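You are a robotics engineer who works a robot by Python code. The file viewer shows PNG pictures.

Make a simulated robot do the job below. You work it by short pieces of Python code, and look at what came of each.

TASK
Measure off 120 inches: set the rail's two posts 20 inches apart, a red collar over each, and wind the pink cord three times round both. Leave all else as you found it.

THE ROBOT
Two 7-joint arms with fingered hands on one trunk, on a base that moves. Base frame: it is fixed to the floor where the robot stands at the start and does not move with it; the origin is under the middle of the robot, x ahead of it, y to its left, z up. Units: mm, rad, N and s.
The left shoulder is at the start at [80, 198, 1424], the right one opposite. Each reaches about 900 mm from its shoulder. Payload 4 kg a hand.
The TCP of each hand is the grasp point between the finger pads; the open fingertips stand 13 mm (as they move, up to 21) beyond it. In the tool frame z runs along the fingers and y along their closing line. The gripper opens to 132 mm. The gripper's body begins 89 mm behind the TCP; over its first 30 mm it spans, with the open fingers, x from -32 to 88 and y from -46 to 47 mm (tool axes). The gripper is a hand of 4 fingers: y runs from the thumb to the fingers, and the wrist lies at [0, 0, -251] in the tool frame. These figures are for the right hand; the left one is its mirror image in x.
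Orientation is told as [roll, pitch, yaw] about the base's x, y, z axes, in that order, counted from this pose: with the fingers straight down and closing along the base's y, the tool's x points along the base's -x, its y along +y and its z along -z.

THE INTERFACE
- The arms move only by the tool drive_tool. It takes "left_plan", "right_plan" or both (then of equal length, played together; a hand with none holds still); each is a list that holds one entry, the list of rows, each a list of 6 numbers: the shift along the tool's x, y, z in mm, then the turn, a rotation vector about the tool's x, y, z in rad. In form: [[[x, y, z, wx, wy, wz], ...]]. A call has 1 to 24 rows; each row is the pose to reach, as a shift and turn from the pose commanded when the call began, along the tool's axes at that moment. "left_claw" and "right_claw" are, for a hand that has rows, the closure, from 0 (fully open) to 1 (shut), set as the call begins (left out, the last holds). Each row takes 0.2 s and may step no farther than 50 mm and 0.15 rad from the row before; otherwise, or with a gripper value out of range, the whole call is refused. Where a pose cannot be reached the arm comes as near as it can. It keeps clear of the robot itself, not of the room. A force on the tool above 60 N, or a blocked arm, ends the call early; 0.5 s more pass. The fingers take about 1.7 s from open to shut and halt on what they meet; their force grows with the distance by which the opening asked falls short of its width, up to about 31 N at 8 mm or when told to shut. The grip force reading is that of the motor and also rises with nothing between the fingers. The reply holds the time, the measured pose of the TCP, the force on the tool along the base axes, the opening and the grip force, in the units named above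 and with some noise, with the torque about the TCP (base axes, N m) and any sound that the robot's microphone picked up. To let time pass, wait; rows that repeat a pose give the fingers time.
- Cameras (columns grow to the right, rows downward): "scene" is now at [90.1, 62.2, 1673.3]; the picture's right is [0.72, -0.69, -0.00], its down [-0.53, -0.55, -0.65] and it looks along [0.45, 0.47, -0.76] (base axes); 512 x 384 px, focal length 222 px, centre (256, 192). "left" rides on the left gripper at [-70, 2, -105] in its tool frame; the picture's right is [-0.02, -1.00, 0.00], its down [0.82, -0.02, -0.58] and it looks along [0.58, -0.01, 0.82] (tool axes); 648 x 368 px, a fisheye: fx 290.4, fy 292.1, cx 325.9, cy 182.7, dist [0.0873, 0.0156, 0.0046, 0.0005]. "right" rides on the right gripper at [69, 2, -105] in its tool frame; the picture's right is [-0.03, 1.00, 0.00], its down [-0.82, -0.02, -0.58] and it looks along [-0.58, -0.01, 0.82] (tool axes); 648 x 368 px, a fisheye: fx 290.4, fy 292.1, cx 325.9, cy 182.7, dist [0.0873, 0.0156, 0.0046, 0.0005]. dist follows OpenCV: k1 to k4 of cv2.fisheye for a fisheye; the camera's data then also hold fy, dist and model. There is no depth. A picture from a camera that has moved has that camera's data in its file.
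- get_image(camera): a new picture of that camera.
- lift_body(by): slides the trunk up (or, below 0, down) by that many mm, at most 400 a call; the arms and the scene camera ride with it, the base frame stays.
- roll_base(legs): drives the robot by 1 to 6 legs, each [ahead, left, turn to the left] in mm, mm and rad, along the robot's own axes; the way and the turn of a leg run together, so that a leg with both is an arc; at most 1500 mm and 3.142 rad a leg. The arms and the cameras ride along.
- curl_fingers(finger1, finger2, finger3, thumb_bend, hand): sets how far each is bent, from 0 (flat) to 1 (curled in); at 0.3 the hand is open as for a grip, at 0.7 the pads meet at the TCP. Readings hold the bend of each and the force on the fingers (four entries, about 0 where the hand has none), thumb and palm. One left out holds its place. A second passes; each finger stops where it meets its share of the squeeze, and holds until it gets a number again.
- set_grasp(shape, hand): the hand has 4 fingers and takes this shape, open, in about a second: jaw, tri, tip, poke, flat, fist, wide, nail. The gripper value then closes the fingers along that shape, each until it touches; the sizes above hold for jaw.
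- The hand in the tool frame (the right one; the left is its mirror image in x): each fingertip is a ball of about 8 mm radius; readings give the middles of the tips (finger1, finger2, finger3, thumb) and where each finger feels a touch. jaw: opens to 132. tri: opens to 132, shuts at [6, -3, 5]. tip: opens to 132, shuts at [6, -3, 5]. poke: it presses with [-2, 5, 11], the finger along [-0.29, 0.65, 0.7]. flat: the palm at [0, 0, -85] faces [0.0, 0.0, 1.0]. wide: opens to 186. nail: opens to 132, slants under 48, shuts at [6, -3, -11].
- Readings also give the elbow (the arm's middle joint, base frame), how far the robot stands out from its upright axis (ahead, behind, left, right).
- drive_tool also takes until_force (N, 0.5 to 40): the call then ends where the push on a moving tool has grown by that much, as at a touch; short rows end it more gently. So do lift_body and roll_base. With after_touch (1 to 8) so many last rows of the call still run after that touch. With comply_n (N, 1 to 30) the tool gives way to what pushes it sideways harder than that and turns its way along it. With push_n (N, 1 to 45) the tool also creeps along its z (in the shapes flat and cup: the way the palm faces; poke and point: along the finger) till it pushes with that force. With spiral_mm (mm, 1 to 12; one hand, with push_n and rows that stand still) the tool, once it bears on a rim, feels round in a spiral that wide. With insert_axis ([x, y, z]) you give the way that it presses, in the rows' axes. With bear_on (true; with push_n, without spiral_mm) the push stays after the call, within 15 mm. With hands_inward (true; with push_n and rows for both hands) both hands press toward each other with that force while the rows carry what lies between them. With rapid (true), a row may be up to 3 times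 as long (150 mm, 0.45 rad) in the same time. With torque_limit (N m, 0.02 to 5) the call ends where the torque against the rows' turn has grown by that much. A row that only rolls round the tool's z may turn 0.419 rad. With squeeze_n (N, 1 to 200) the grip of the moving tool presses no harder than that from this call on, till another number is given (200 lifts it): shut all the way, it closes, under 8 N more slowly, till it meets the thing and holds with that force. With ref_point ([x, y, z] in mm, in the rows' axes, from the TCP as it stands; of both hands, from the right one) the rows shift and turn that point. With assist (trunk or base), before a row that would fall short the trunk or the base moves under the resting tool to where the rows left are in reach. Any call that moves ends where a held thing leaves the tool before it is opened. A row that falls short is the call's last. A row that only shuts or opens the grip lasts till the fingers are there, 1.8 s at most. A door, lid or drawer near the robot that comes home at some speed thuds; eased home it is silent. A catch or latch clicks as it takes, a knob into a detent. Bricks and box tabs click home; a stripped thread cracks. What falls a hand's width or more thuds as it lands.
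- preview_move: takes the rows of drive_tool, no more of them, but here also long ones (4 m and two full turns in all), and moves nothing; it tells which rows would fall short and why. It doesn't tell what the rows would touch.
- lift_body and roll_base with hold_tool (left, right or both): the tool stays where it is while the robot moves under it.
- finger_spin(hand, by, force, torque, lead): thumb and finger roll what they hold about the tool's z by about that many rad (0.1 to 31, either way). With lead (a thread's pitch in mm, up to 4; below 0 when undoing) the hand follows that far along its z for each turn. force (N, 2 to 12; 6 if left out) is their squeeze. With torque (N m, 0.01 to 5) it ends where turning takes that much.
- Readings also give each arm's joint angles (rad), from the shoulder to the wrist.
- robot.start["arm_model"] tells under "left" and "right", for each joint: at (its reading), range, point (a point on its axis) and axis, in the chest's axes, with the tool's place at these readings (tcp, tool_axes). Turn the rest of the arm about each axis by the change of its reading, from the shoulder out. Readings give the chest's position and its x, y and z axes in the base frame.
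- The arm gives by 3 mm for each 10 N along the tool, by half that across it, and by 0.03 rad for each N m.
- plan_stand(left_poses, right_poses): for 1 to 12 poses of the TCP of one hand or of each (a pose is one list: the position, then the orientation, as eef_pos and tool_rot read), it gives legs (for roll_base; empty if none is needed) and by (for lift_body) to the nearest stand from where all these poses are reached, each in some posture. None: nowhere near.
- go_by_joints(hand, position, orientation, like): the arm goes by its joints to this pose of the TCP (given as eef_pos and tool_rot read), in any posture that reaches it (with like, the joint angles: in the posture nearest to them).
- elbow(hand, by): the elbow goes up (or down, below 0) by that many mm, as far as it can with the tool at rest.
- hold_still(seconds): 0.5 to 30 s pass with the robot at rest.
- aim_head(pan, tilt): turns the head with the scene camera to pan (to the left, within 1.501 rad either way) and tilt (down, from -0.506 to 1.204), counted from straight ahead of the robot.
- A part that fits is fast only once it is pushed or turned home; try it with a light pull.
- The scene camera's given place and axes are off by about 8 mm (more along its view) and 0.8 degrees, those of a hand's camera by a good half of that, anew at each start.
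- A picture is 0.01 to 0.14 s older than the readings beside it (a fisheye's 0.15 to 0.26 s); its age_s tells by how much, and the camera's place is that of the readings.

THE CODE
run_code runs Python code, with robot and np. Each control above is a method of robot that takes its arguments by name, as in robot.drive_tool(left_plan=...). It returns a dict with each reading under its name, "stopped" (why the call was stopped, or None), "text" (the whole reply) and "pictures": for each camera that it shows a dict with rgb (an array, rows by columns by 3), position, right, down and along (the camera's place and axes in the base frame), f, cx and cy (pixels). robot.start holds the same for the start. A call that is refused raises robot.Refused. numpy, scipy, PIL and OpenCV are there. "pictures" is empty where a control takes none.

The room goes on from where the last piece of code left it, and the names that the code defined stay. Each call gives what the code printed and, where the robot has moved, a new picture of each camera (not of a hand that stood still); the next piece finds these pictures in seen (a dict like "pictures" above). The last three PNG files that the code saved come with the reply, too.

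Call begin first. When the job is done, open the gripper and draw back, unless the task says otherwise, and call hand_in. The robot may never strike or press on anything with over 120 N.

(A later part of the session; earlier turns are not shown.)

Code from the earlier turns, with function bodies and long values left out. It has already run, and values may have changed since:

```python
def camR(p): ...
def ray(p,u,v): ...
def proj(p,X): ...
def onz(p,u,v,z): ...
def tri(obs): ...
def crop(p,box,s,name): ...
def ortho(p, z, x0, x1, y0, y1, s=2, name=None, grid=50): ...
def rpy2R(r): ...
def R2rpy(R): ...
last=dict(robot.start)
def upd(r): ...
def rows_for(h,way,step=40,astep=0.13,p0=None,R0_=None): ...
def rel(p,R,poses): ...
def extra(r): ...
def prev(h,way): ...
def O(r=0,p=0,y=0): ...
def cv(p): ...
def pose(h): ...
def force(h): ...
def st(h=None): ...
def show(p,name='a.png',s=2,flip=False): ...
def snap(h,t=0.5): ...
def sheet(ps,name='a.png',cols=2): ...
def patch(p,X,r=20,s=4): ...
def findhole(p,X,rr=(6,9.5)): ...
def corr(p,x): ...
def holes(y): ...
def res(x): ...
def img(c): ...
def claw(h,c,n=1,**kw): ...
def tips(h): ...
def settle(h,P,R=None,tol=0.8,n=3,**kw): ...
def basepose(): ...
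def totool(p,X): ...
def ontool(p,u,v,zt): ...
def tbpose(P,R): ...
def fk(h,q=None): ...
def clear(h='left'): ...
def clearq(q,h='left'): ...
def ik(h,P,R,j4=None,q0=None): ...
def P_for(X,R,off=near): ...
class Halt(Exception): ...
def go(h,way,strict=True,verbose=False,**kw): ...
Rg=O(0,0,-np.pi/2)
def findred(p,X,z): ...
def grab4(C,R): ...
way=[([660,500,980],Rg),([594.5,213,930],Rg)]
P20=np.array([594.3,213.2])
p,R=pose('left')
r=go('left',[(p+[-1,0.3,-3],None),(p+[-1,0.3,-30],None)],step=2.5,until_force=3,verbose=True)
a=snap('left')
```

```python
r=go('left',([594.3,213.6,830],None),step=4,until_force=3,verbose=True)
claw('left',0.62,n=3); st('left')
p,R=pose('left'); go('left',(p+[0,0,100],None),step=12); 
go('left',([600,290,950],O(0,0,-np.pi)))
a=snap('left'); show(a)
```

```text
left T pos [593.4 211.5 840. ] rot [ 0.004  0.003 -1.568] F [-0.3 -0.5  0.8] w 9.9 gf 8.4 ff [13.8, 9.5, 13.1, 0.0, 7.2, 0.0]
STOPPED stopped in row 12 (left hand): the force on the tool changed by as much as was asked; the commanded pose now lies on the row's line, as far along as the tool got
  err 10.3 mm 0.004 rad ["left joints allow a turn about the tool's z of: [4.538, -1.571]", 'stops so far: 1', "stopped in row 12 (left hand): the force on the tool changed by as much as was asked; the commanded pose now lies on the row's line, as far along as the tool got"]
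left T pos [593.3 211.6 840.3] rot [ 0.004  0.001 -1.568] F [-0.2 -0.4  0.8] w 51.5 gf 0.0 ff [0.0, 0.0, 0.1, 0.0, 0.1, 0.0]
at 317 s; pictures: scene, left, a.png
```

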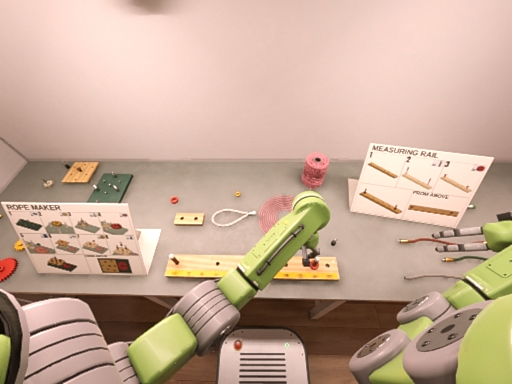

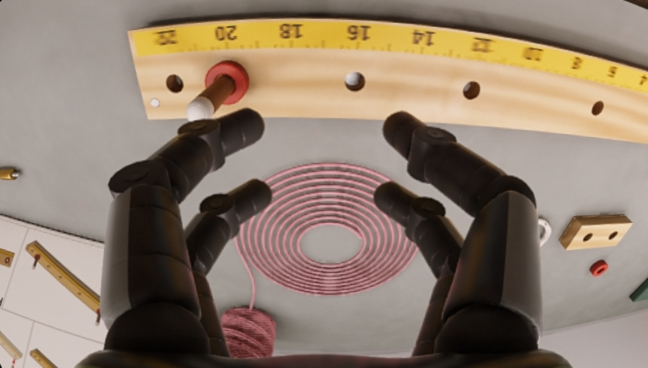

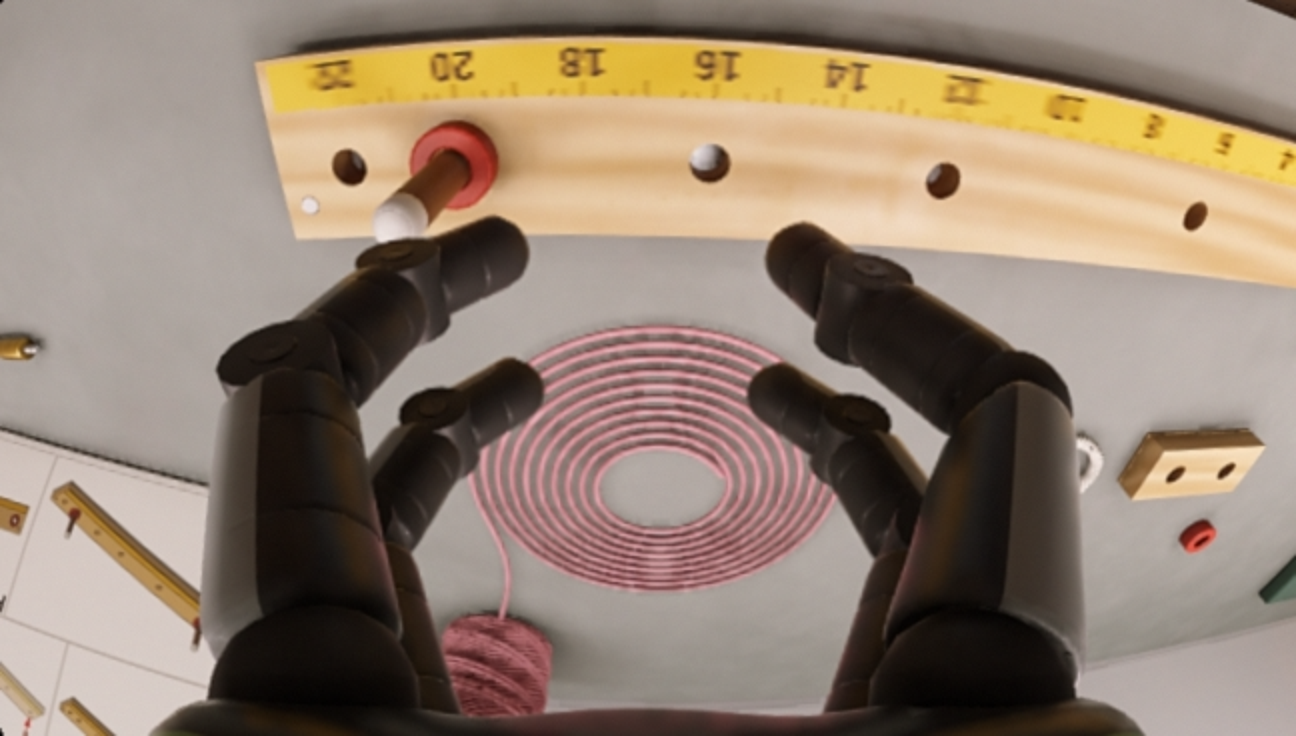

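```python
go('left',([640,560,990],Rg))
r=upd(robot.roll_base(legs=[[160,-10,0]])); print(basepose(),extra(r)); st()
way=[([890,680,980],Rg),([892,807,900],Rg)]
prev('left',way)
go('left',way,step=30,hold=1); print(clear())
q1=snap('left'); show(q1)
```

```text
[381.745 389.753   0.013] ['stops so far: 1']
left T pos [803.7 551.9 991.1] rot [-0.005  0.006 -1.577] F [0.2 0.2 0. ] w 51.1 gf 0.0 ff [0.1, 0.0, 0.0, 0.1, 0.0, 0.0]
right T pos [ 745.4 -161.1 1072.8] rot [ 0.004 -0.299  0.011] F [0.1 0.1 0.1] w 131.7 gf 0.0 ff [0.0, 0.0, 0.0, 0.0, 0.0, 0.1]
every row is in reach
left fingertips at the last pose, as now bent (base frame): [[768.0, 941.0, 896.0], [761.0, 976.0, 896.0], [696.0, 965.0, 896.0], [703.0, 929.0, 896.0]]
[374. 218. 140. 131. 181. 179.]
at 326 s; pictures: scene, right, left, a.png
```

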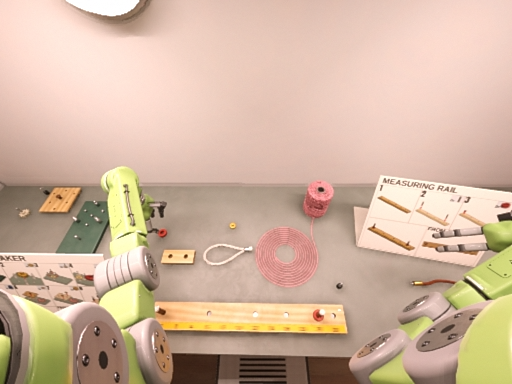

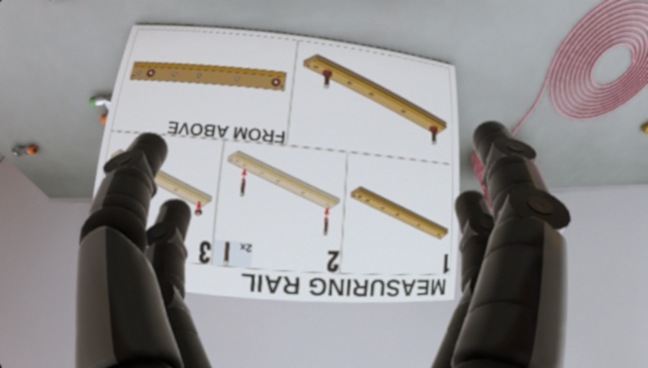

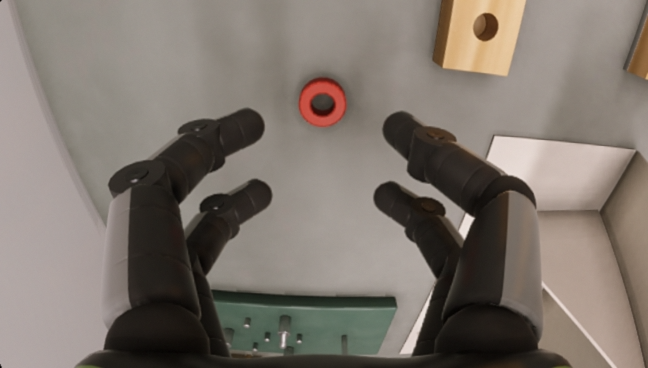

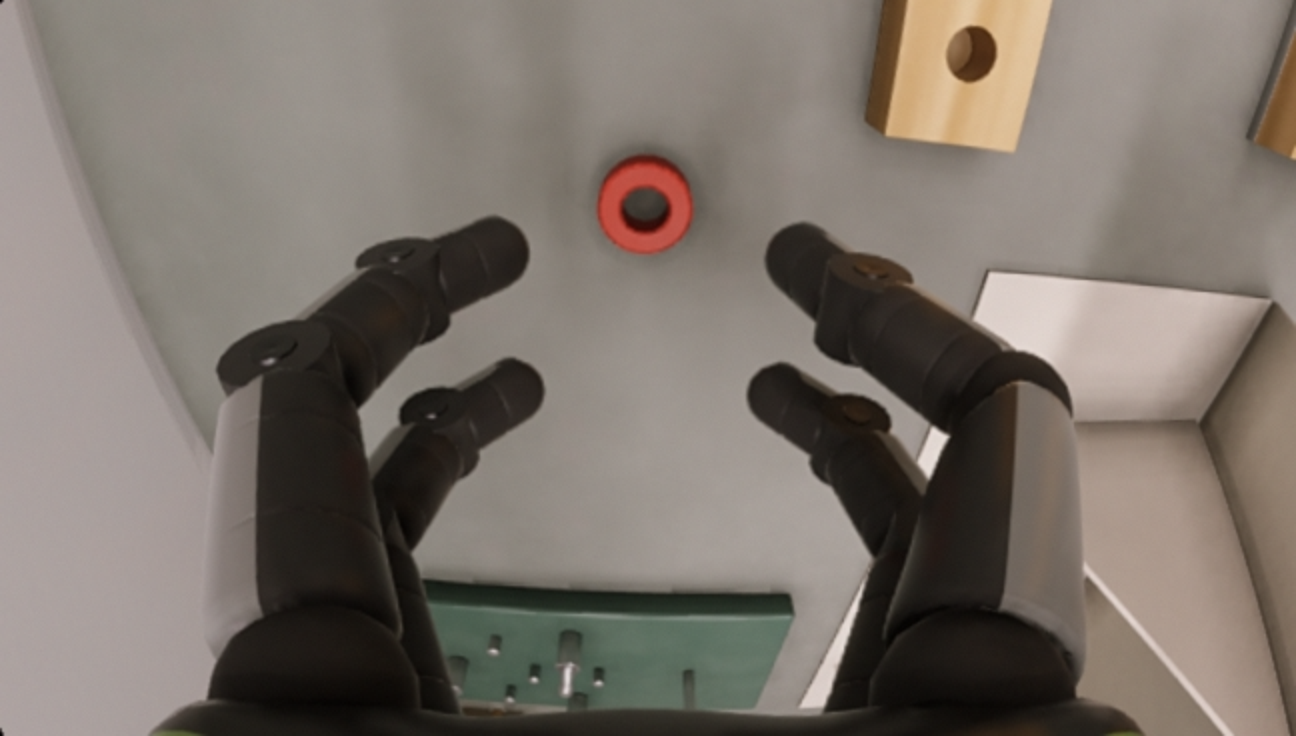

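```python
C1=onz(q1,646/2,208/2,814); print(C1)
for j4 in (0.04,0.6,0.9):
    q,e=ik('left',np.array([C1[0],C1[1],815]),Rg,j4); print(q.round(2),round(e,1),clearq(q).round())
print(last['left_joint angles'])
r=upd(robot.elbow(hand='left',by=40)); print(clear())
go('left',([C1[0],C1[1],860],Rg),step=15); print(clear())
assert clear().min()>100
def grab4(C,R):
    go('left',([C[0],C[1],835],R),step=15,hold=1); print(clear())
    r=go('left',([C[0],C[1],808],R),step=3,until_force=2.5); print(tips('left'),clear())
    p,_=pose('left'); go('left',([C[0],C[1],p[2]+1.5],R),hold=1)
    claw('left',1.0,squeeze_n=9); claw('left',1.0,n=6); st('left'); print(last['left_fingertips'])
    p,_=pose('left'); go('left',(p+[0,0,30],None),step=6); st('left')
    return snap('left')
b=grab4(C1,Rg); show(b)
```

```text
[891.512 806.695 814.   ]
[ 0.46  0.27  0.89  0.04  0.41 -1.43 -0.06] 0.0 [351. 212. 129. 112. 182. 191.]
[ 0.46  0.27  0.54  0.6   0.51 -1.69  0.04] 0.0 [351. 190. 110.  97. 182. 191.]
[ 0.46  0.38  0.21  0.9   0.56 -1.79  0.09] 0.0 [340. 184. 106.  93. 182. 191.]
[0.457, 0.082, 0.969, 0.534, 0.625, -1.925, 0.152]
[380. 233. 154. 142. 182. 180.]
[371. 220. 138. 123. 181. 182.]
[363. 211. 129. 114. 182. 186.]
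left T pos [891.4 806.4 815.5] rot [-0.001  0.    -1.572] F [-0.3  0.2  1.3] w 50.9 gf 0.0 ff [0.1, 0.9, 1.1, 0.0, 0.0, 0.0]
STOPPED stopped in row 9 (left hand): the force on the tool changed by as much as was asked; the commanded pose now lies on the row's line, as far along as the tool got
  err 7.5 mm 0.002 rad ["left joints allow a turn about the tool's z of: [2.967, -2.967]", 'stops so far: 1', "stopped in row 9 (left hand): the force on the tool changed by as much as was asked; the commanded pose now lies on the row's line, as far along as the tool got"]
[[924.453 788.606 810.567]
 [925.097 825.105 810.666]
 [856.695 824.388 809.835]
 [858.352 787.986 810.633]] [359. 205. 123. 106. 180. 189.]
left T pos [891.3 808.  814.9] rot [-0.002  0.    -1.564] F [-0.6 -0.4  0.1] w 9.5 gf 9.2 ff [9.5, 7.6, 12.2, 0.0, 7.3, 0.1]
[[-18.3, 11.9, 4.7], [18.2, 9.5, 3.4], [18.1, -12.9, 5.3], [-18.7, -6.7, 2.9]]
left T pos [888.7 808.4 845.7] rot [-0.002  0.    -1.564] F [ 1.2  0.1 -0.2] w 9.5 gf 8.7 ff [9.6, 7.6, 12.2, 0.0, 7.4, 0.0]
at 338 s; pictures: scene, left, a.png
```

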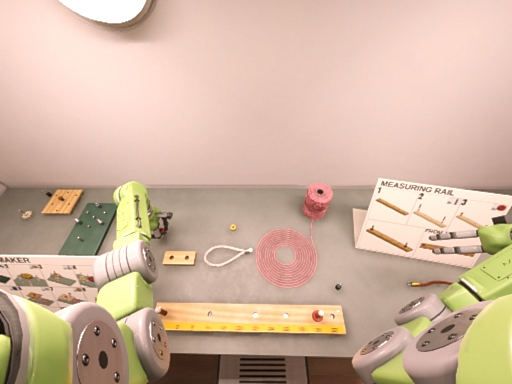

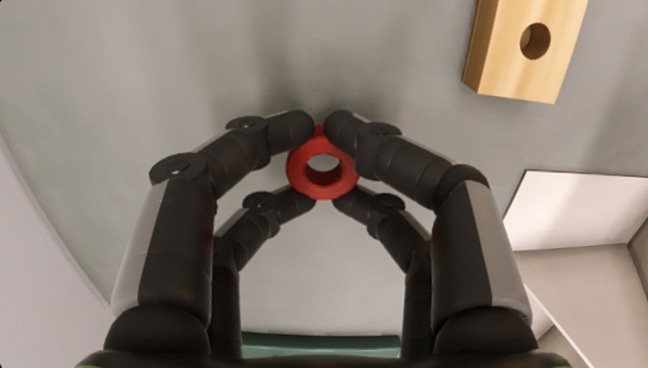

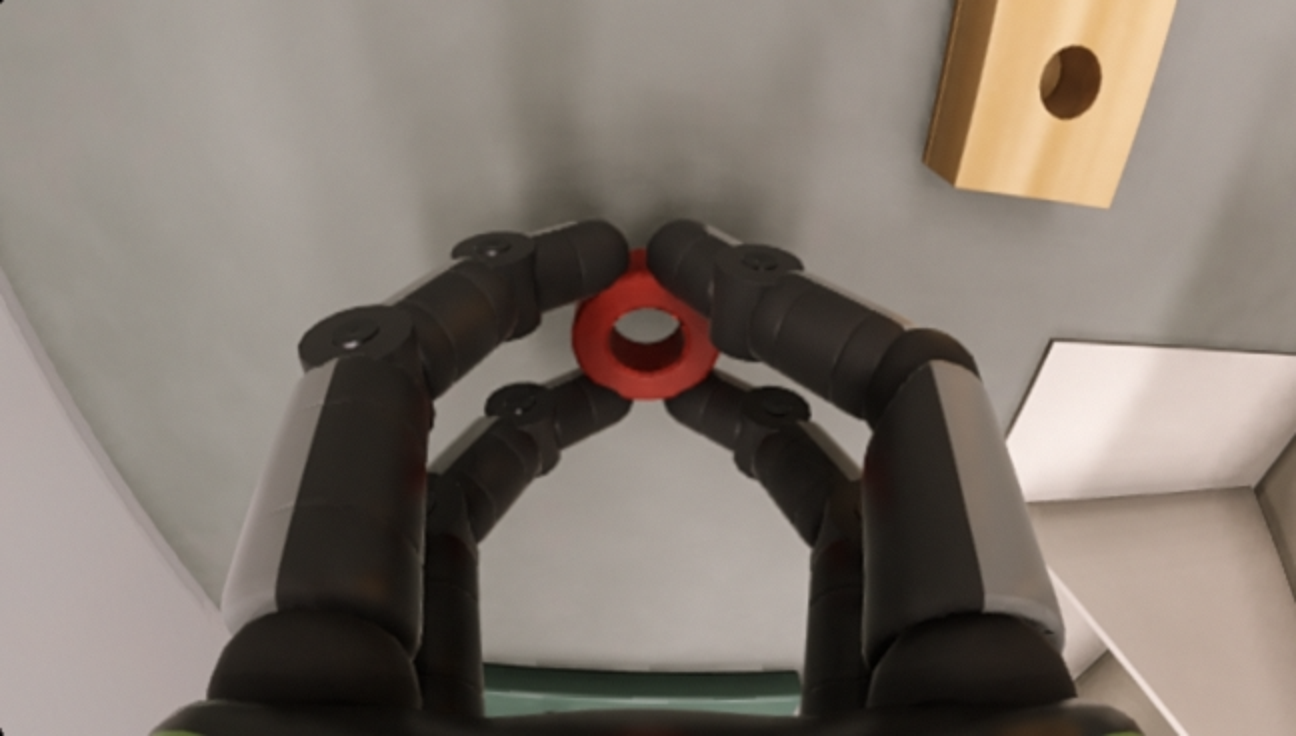

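```python
go('left',[([890,780,940],None),([860,620,980],Rg)],step=30); print(clear())
r=upd(robot.roll_base(legs=[[-190,40,0]])); print(basepose(),extra(r)); st('left')
way=[([596,690,940],Rg)]
prev('left',way+[([596,720.5,835],Rg)])
go('left',way,step=30,hold=2,verbose=True); print(clear())
a0=snap('left')
go('left',([596,720.5,914],Rg),step=8,hold=2,verbose=True); print(clear())
a=snap('left'); show(a0,'a.png'); crop(a,(250,60,400,230),5,'b.png')
```

```text
[448. 315. 262. 257. 269. 246.]
[186.971 427.026   0.   ] ['stops so far: 1']
left T pos [667.  654.2 981.4] rot [ 0.002 -0.002 -1.577] F [1.  0.4 0.6] w 9.4 gf 9.1 ff [10.1, 8.3, 12.2, 0.0, 7.7, 0.1]
every row is in reach
left fingertips at the last pose, as now bent (base frame): [[472.0, 800.0, 831.0], [464.0, 836.0, 831.0], [443.0, 832.0, 830.0], [454.0, 796.0, 832.0]]
left T pos [638.7 668.6 963.4] rot [ 0.    -0.001 -1.577] F [ 0.   0.  -0.1] w 9.5 gf 9.3 ff [10.3, 8.4, 12.3, 0.1, 7.7, 0.1]
STOPPED stopped in row 3 (left hand): the arm was blocked (arm near the robot's body); the commanded pose is now the measured one
  err 53.2 mm 0.006 rad ["left joints allow a turn about the tool's z of: [4.014, -2.269]", 'stops so far: 2', "stopped in row 3 (left hand): the arm was blocked (arm near the robot's body); the commanded pose is now the measured one"]
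Traceback (most recent call last):
  File "code62", line 6, in <module>
    go('left',way,step=30,hold=2,verbose=True); print(clear())
    ~~^^^^^^^^^^^^^^^^^^^^^^^^^^^^^^^^^^^^^^^^
  File "code44", line 6, in go
    if strict and ((r['stopped'] and 'until_force' not in kw) or 'out of reach' in r['text']): raise Halt(str(extra(r)))
                                                                                               ^^^^^^^^^^^^^^^^^^^^^^^^^
Halt: ["left joints allow a turn about the tool's z of: [4.014, -2.269]", 'stops so far: 2', "stopped in row 3 (left hand): the arm was blocked (arm near the robot's body); the commanded pose is now the measured one"]
at 343 s; pictures: scene, right, left
```

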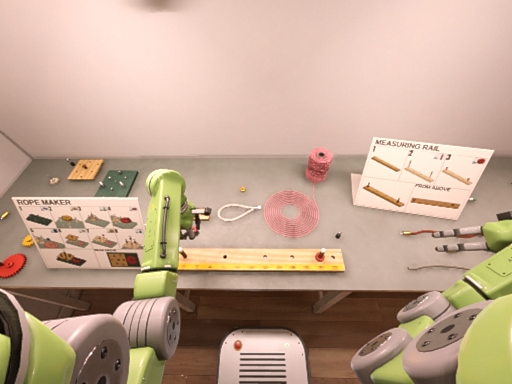

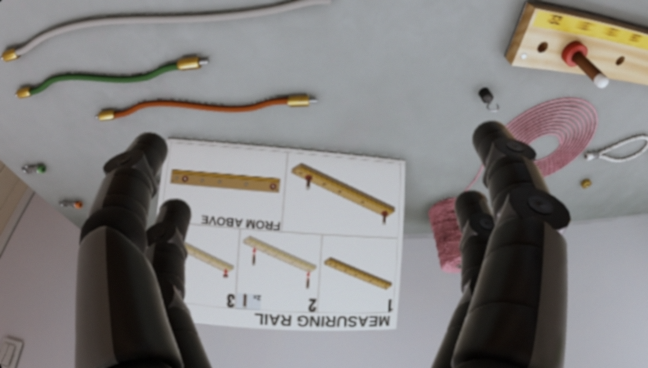

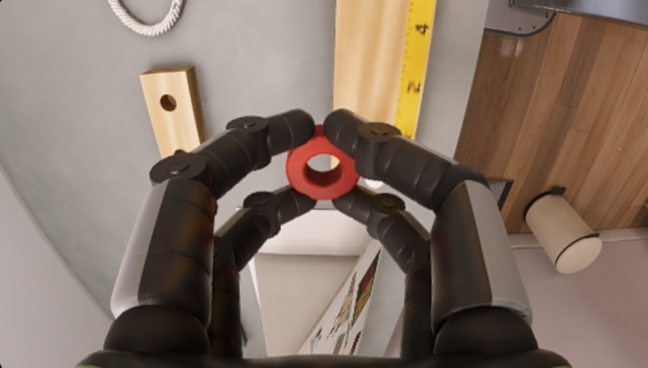

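```python
print(last['left_joint angles'])
r=upd(robot.roll_base(legs=[[-60,0,0]],hold_tool='left')); print(basepose(),extra(r)); st('left'); print(last['left_joint angles'])
go('left',[([596,680,945],Rg)],step=20,hold=2,verbose=True); print(clear())
a0=snap('left')
go('left',[([596,720.5,935],Rg),([596,720.5,914],Rg)],step=10,hold=2,verbose=True); print(clear())
a=snap('left'); show(a0,'a.png'); crop(a,(250,60,400,230),5,'b.png')
```

```text
[0.113, -0.6, 1.567, 0.773, 0.756, -2.161, 0.625]
[129.763 426.56    0.005] ['stops so far: 2']
left T pos [638.6 668.3 963.2] rot [ 0.005 -0.    -1.579] F [0.4 0.1 1. ] w 9.5 gf 9.3 ff [10.3, 8.4, 12.4, 0.0, 7.7, 0.1]
[0.098, -0.276, 1.419, 0.579, 0.735, -2.124, 0.62]
left T pos [593.2 681.  944.4] rot [-0.002 -0.002 -1.57 ] F [-0.4  0.4 -0.2] w 9.5 gf 9.5 ff [10.2, 8.3, 12.4, 0.1, 7.8, 0.0]
  err 3.0 mm 0.003 rad ["left joints allow a turn about the tool's z of: [4.014, -2.443]", 'stops so far: 2']
[631. 467. 372. 228. 193. 141.]
left T pos [596.5 720.2 915.4] rot [ 0.005 -0.002 -1.57 ] F [ 0.1 -0.1 -0.2] w 9.5 gf 9.0 ff [10.4, 8.5, 12.5, 0.1, 7.8, 0.0]
  err 1.5 mm 0.005 rad ["left joints allow a turn about the tool's z of: [3.665, -2.618]", 'stops so far: 2']
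[619. 451. 352. 188. 154.  98.]
at 349 s; pictures: scene, right, left, a.png, b.png
```

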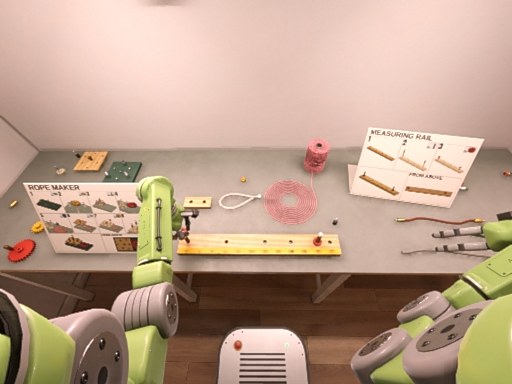

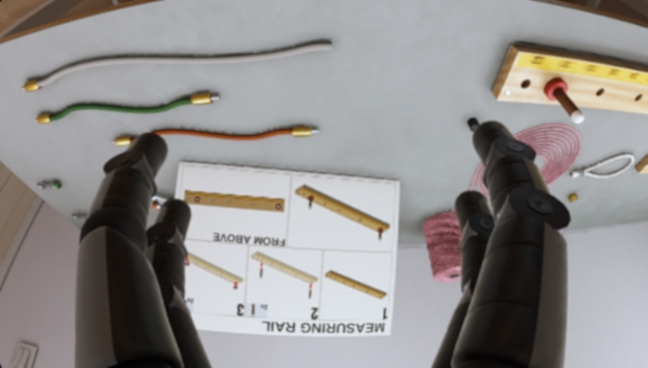

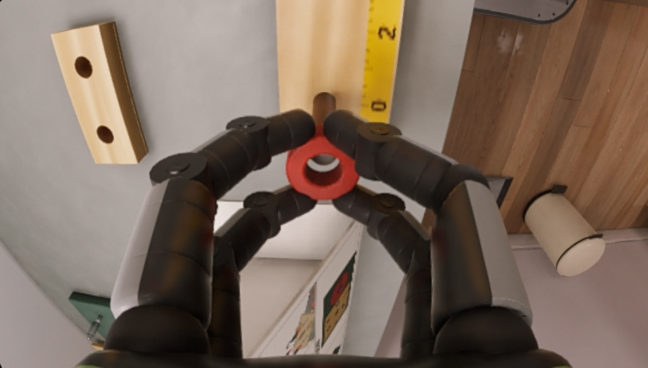

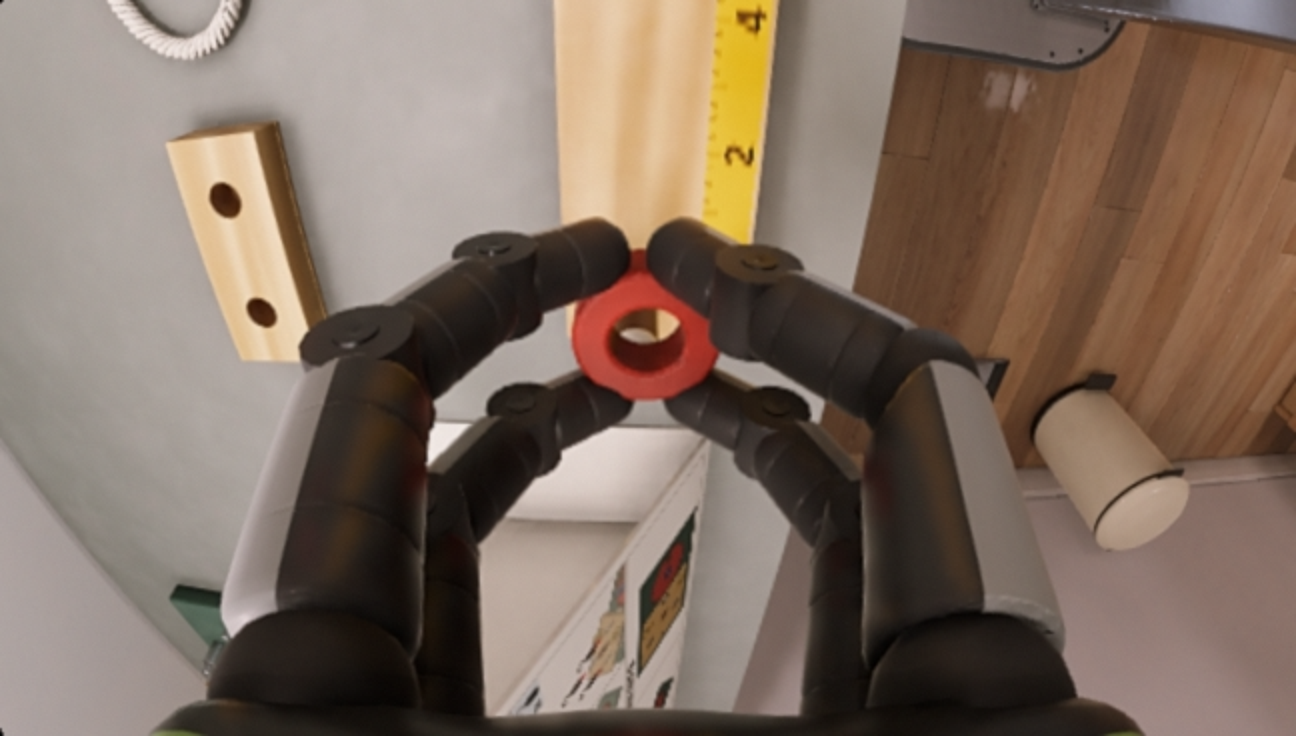

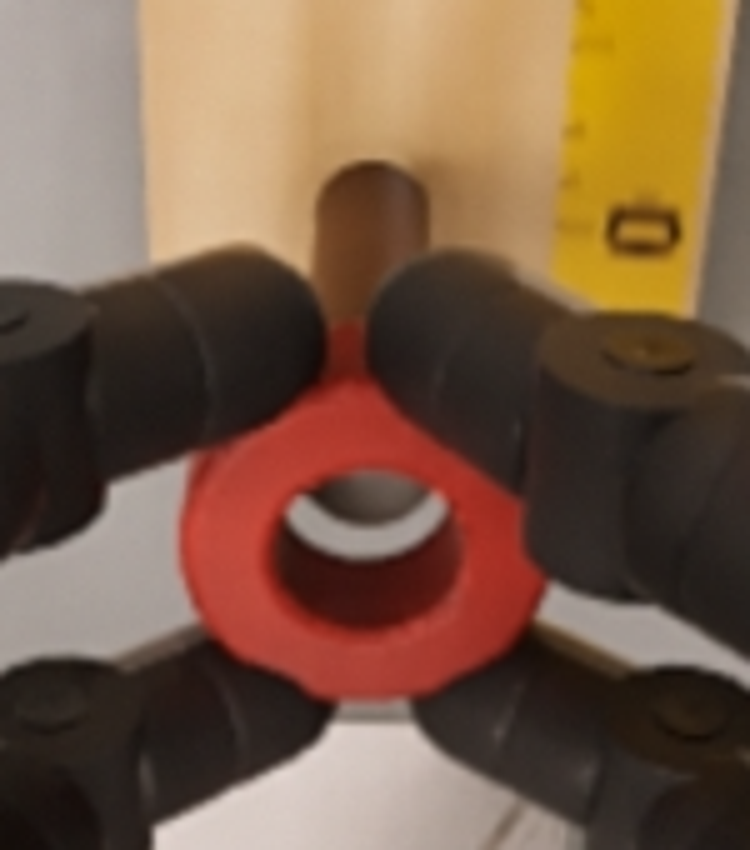

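```python
p,R=pose('left')
r=go('left',[(p+[-0.7,0,-3],None),(p+[-0.7,0,-35],None)],step=2.5,until_force=3,verbose=True)
a=snap('left'); crop(a,(250,60,400,230),5,'a.png')
if not r['stopped']:
    r=go('left',([596,720.3,830],None),step=4,until_force=3,verbose=True)
    if pose('left')[0][2]<846:
        claw('left',0.62,n=3); st('left')
        p,R=pose('left'); go('left',(p+[0,0,100],None),step=12)
        go('left',([600,560,920],O(0,0.5,-np.pi/2)))
        a=snap('left'); show(a,'b.png')
```

```text
left T pos [596.3 720.  880. ] rot [ 0.003 -0.002 -1.57 ] F [-0.3 -0.4  0.3] w 9.4 gf 9.2 ff [11.1, 9.6, 12.4, 0.0, 8.3, 0.0]
  err 0.9 mm 0.002 rad ["left joints allow a turn about the tool's z of: [3.491, -2.618]", 'stops so far: 2']
left T pos [595.2 718.6 839.7] rot [ 0.003  0.    -1.57 ] F [0.8 1.6 1.3] w 8.9 gf 9.2 ff [10.6, 9.7, 14.2, 0.1, 8.3, 0.1]
STOPPED stopped in row 12 (left hand): the force on the tool changed by as much as was asked; the commanded pose now lies on the row's line, as far along as the tool got
  err 9.9 mm 0.003 rad ["left joints allow a turn about the tool's z of: [3.316, -2.793]", 'stops so far: 2', "stopped in row 12 (left hand): the force on the tool changed by as much as was asked; the commanded pose now lies on the row's line, as far along as the tool got"]
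left T pos [595.5 718.9 839.7] rot [ 0.003 -0.002 -1.57 ] F [0.4 0.7 0.5] w 41.2 gf 0.1 ff [0.0, 0.0, 0.4, 0.0, 0.0, 0.0]
at 363 s; pictures: scene, left, a.png, b.png
```

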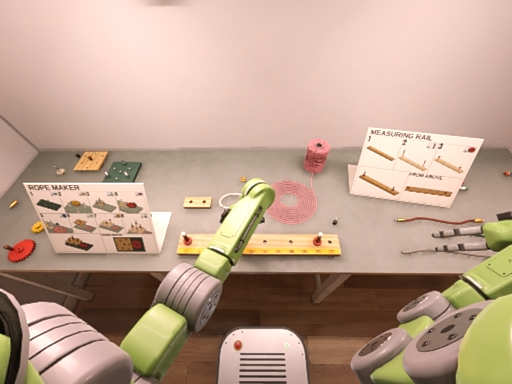

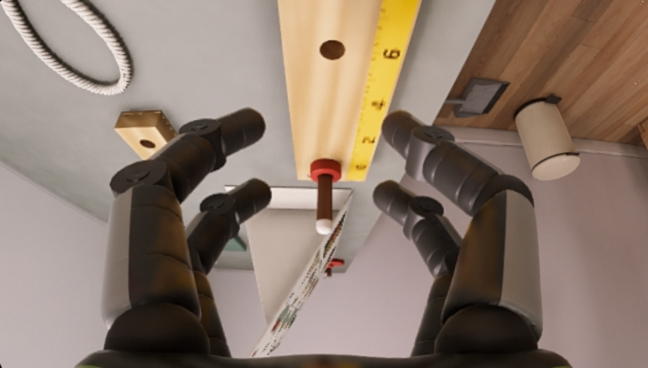

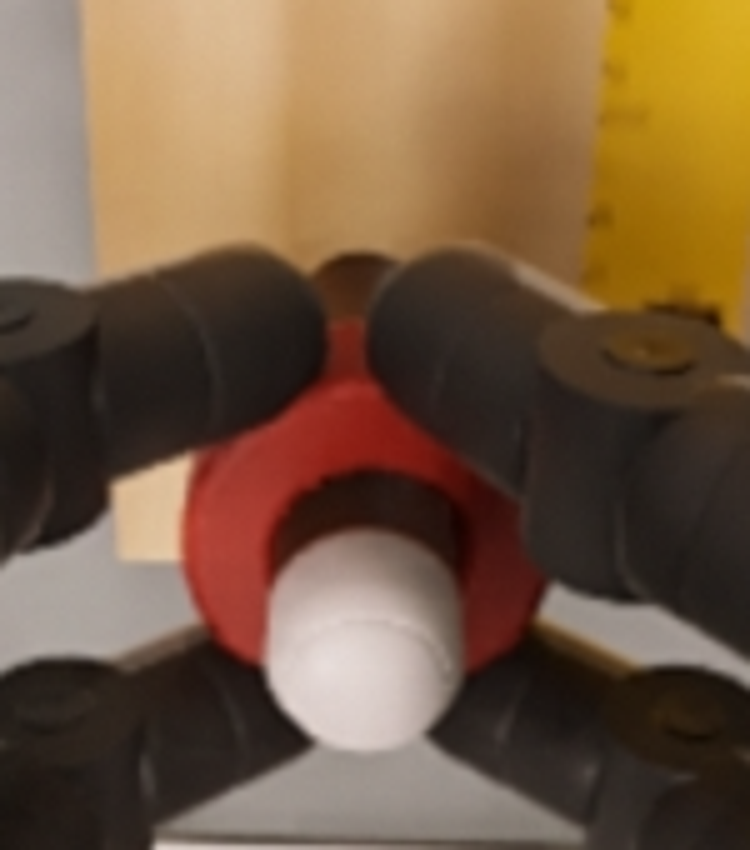

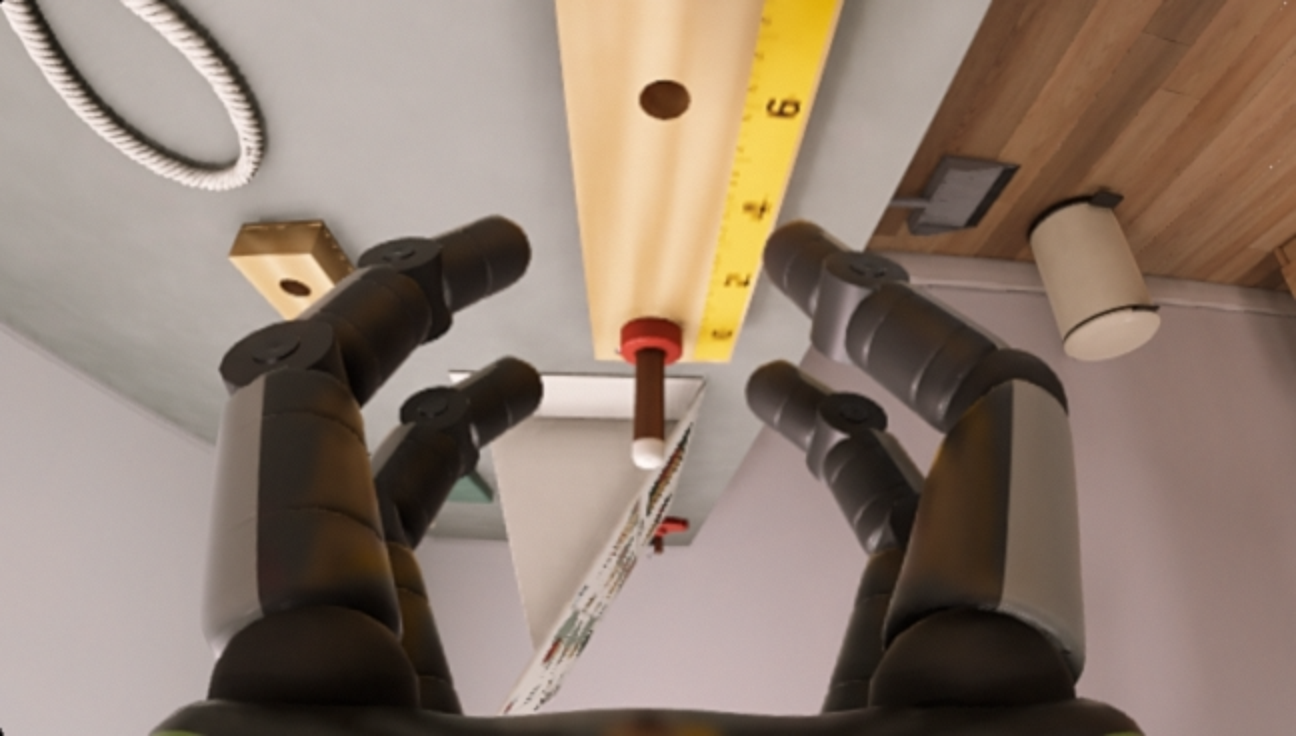

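```python
go('left',([600,500,1000],O(0,0.2,-2.2)))
r=upd(robot.roll_base(legs=[[100,-60,0]])); print(basepose())
upd(robot.set_grasp(shape='wide',hand='left'))
go('left',([800,290,960],O(0,-0.3,-np.pi)),hold=1,verbose=True)
a=snap('left'); show(a,'a.png'); ortho(a,801,600,1100,0,600,s=2,name='b.png')
```

```text
[229.421 369.293   0.009]
left T pos [794.5 297.2 959.7] rot [-0.012 -0.278 -3.095] F [ 0.   0.  -0.3] w 183.9 gf 0.1 ff [0.0, 0.0, 0.1, 0.1, 0.0, 0.0]
  err 9.0 mm 0.050 rad ['left hand out of reach, approached as far as the arm can: row 9 (row 9: the arm is stretched; short by 10.0 mm and 0.052 rad)', "left joints allow a turn about the tool's z of: [2.618, -3.491]", 'stops so far: 2']
Traceback (most recent call last):
  File "code65", line 5, in <module>
    go('left',([800,290,960],O(0,-0.3,-np.pi)),hold=1,verbose=True)
    ~~^^^^^^^^^^^^^^^^^^^^^^^^^^^^^^^^^^^^^^^^^^^^^^^^^^^^^^^^^^^^^
  File "code44", line 6, in go
    if strict and ((r['stopped'] and 'until_force' not in kw) or 'out of reach' in r['text']): raise Halt(str(extra(r)))
                                                                                               ^^^^^^^^^^^^^^^^^^^^^^^^^
Halt: ['left hand out of reach, approached as far as the arm can: row 9 (row 9: the arm is stretched; short by 10.0 mm and 0.052 rad)', "left joints allow a turn about the tool's z of: [2.618, -3.491]", 'stops so far: 2']
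at 370 s; pictures: scene, right, left
```

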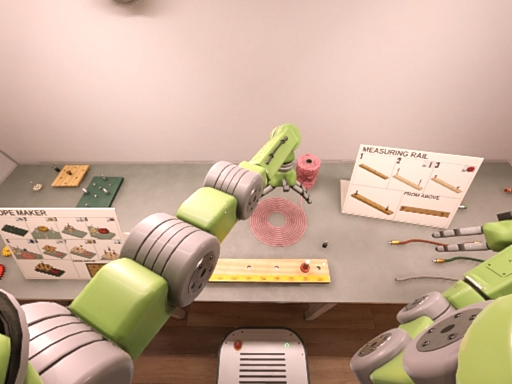

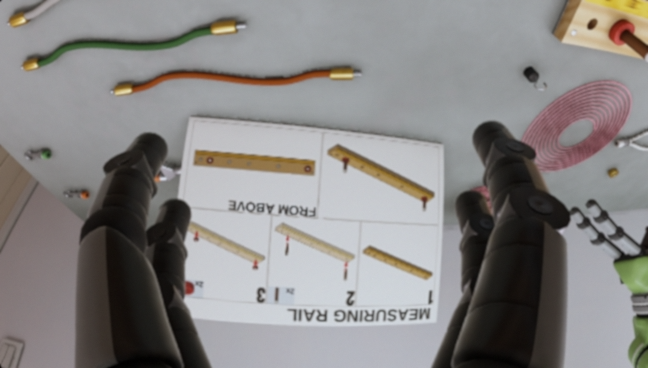

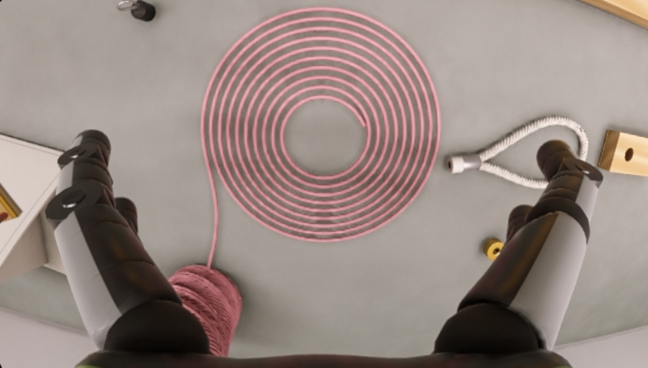

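```python
a=snap('left'); show(a,'a.png'); ortho(a,801,620,1100,0,650,s=2,name='b.png'); coil0=a
```

```text
at 371 s; pictures: scene, a.png, b.png
```

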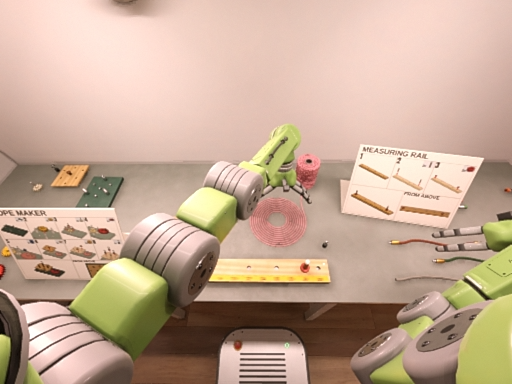

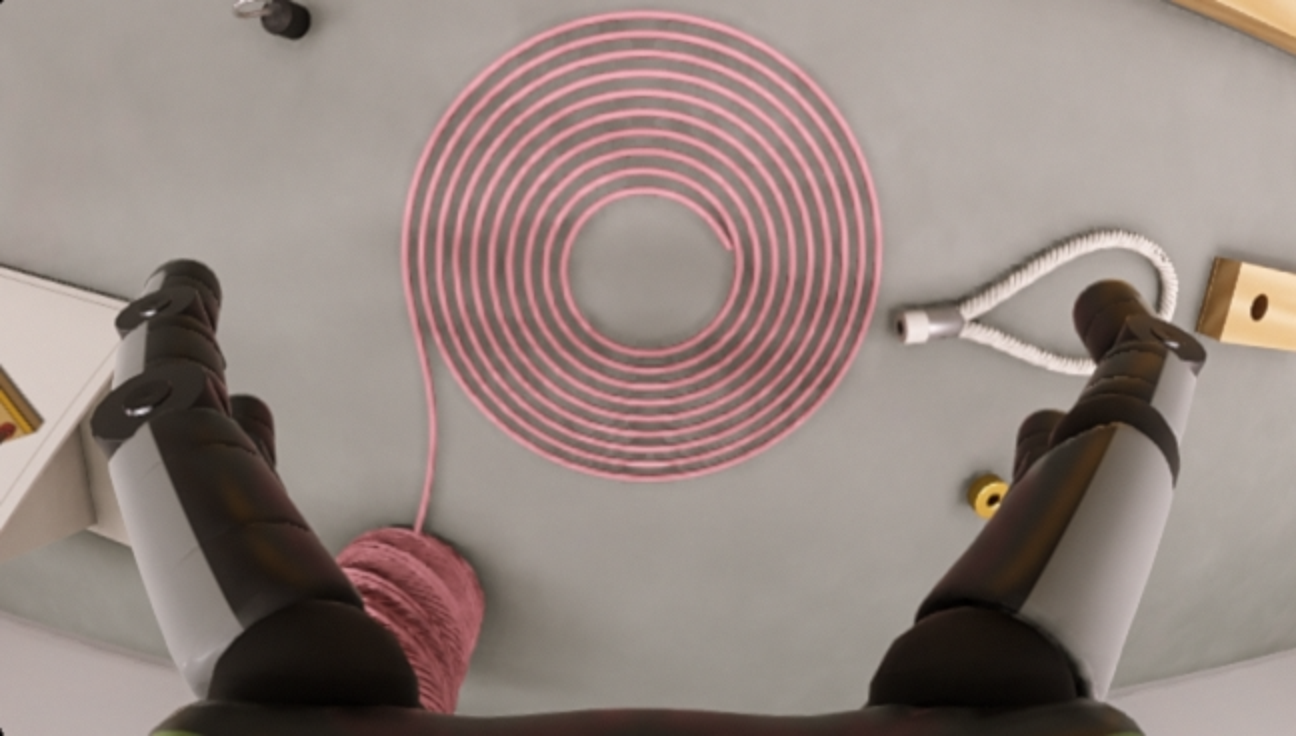

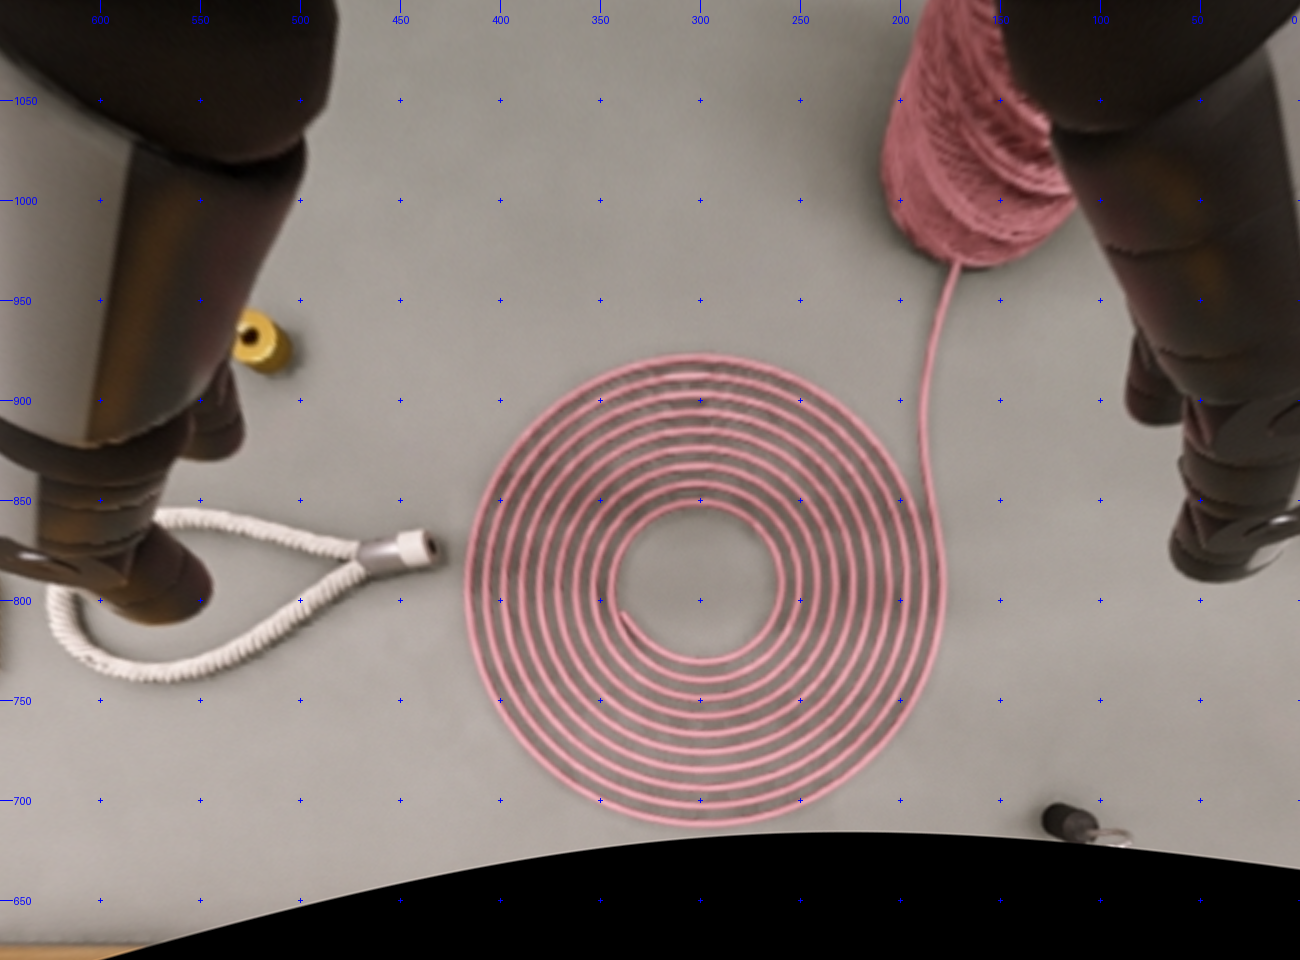

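```python
upd(robot.set_grasp(shape='jaw',hand='left'))
Rp=O(0,0.35,-3.82)
go('left',[([780,320,960],O(0,0,-3.3)),(P_for((787,331,850),Rp),Rp)],claw=0.7,hold=1,verbose=True)
a=snap('left'); show(a,'a.png'); ortho(a,803,740,880,230,390,s=6,name='b.png',grid=10)
```

```text
left T pos [803.1 319.4 861.8] rot [-0.007  0.353  2.459] F [ 1.  -0.3 -0.7] w 39.8 gf 0.1 ff [0.0, 0.0, 0.0, 0.0, 0.0, 0.0]
  err 4.8 mm 0.007 rad ["left joints allow a turn about the tool's z of: [1.571, -4.363]", 'stops so far: 2']
at 375 s; pictures: scene, left, a.png, b.png
```

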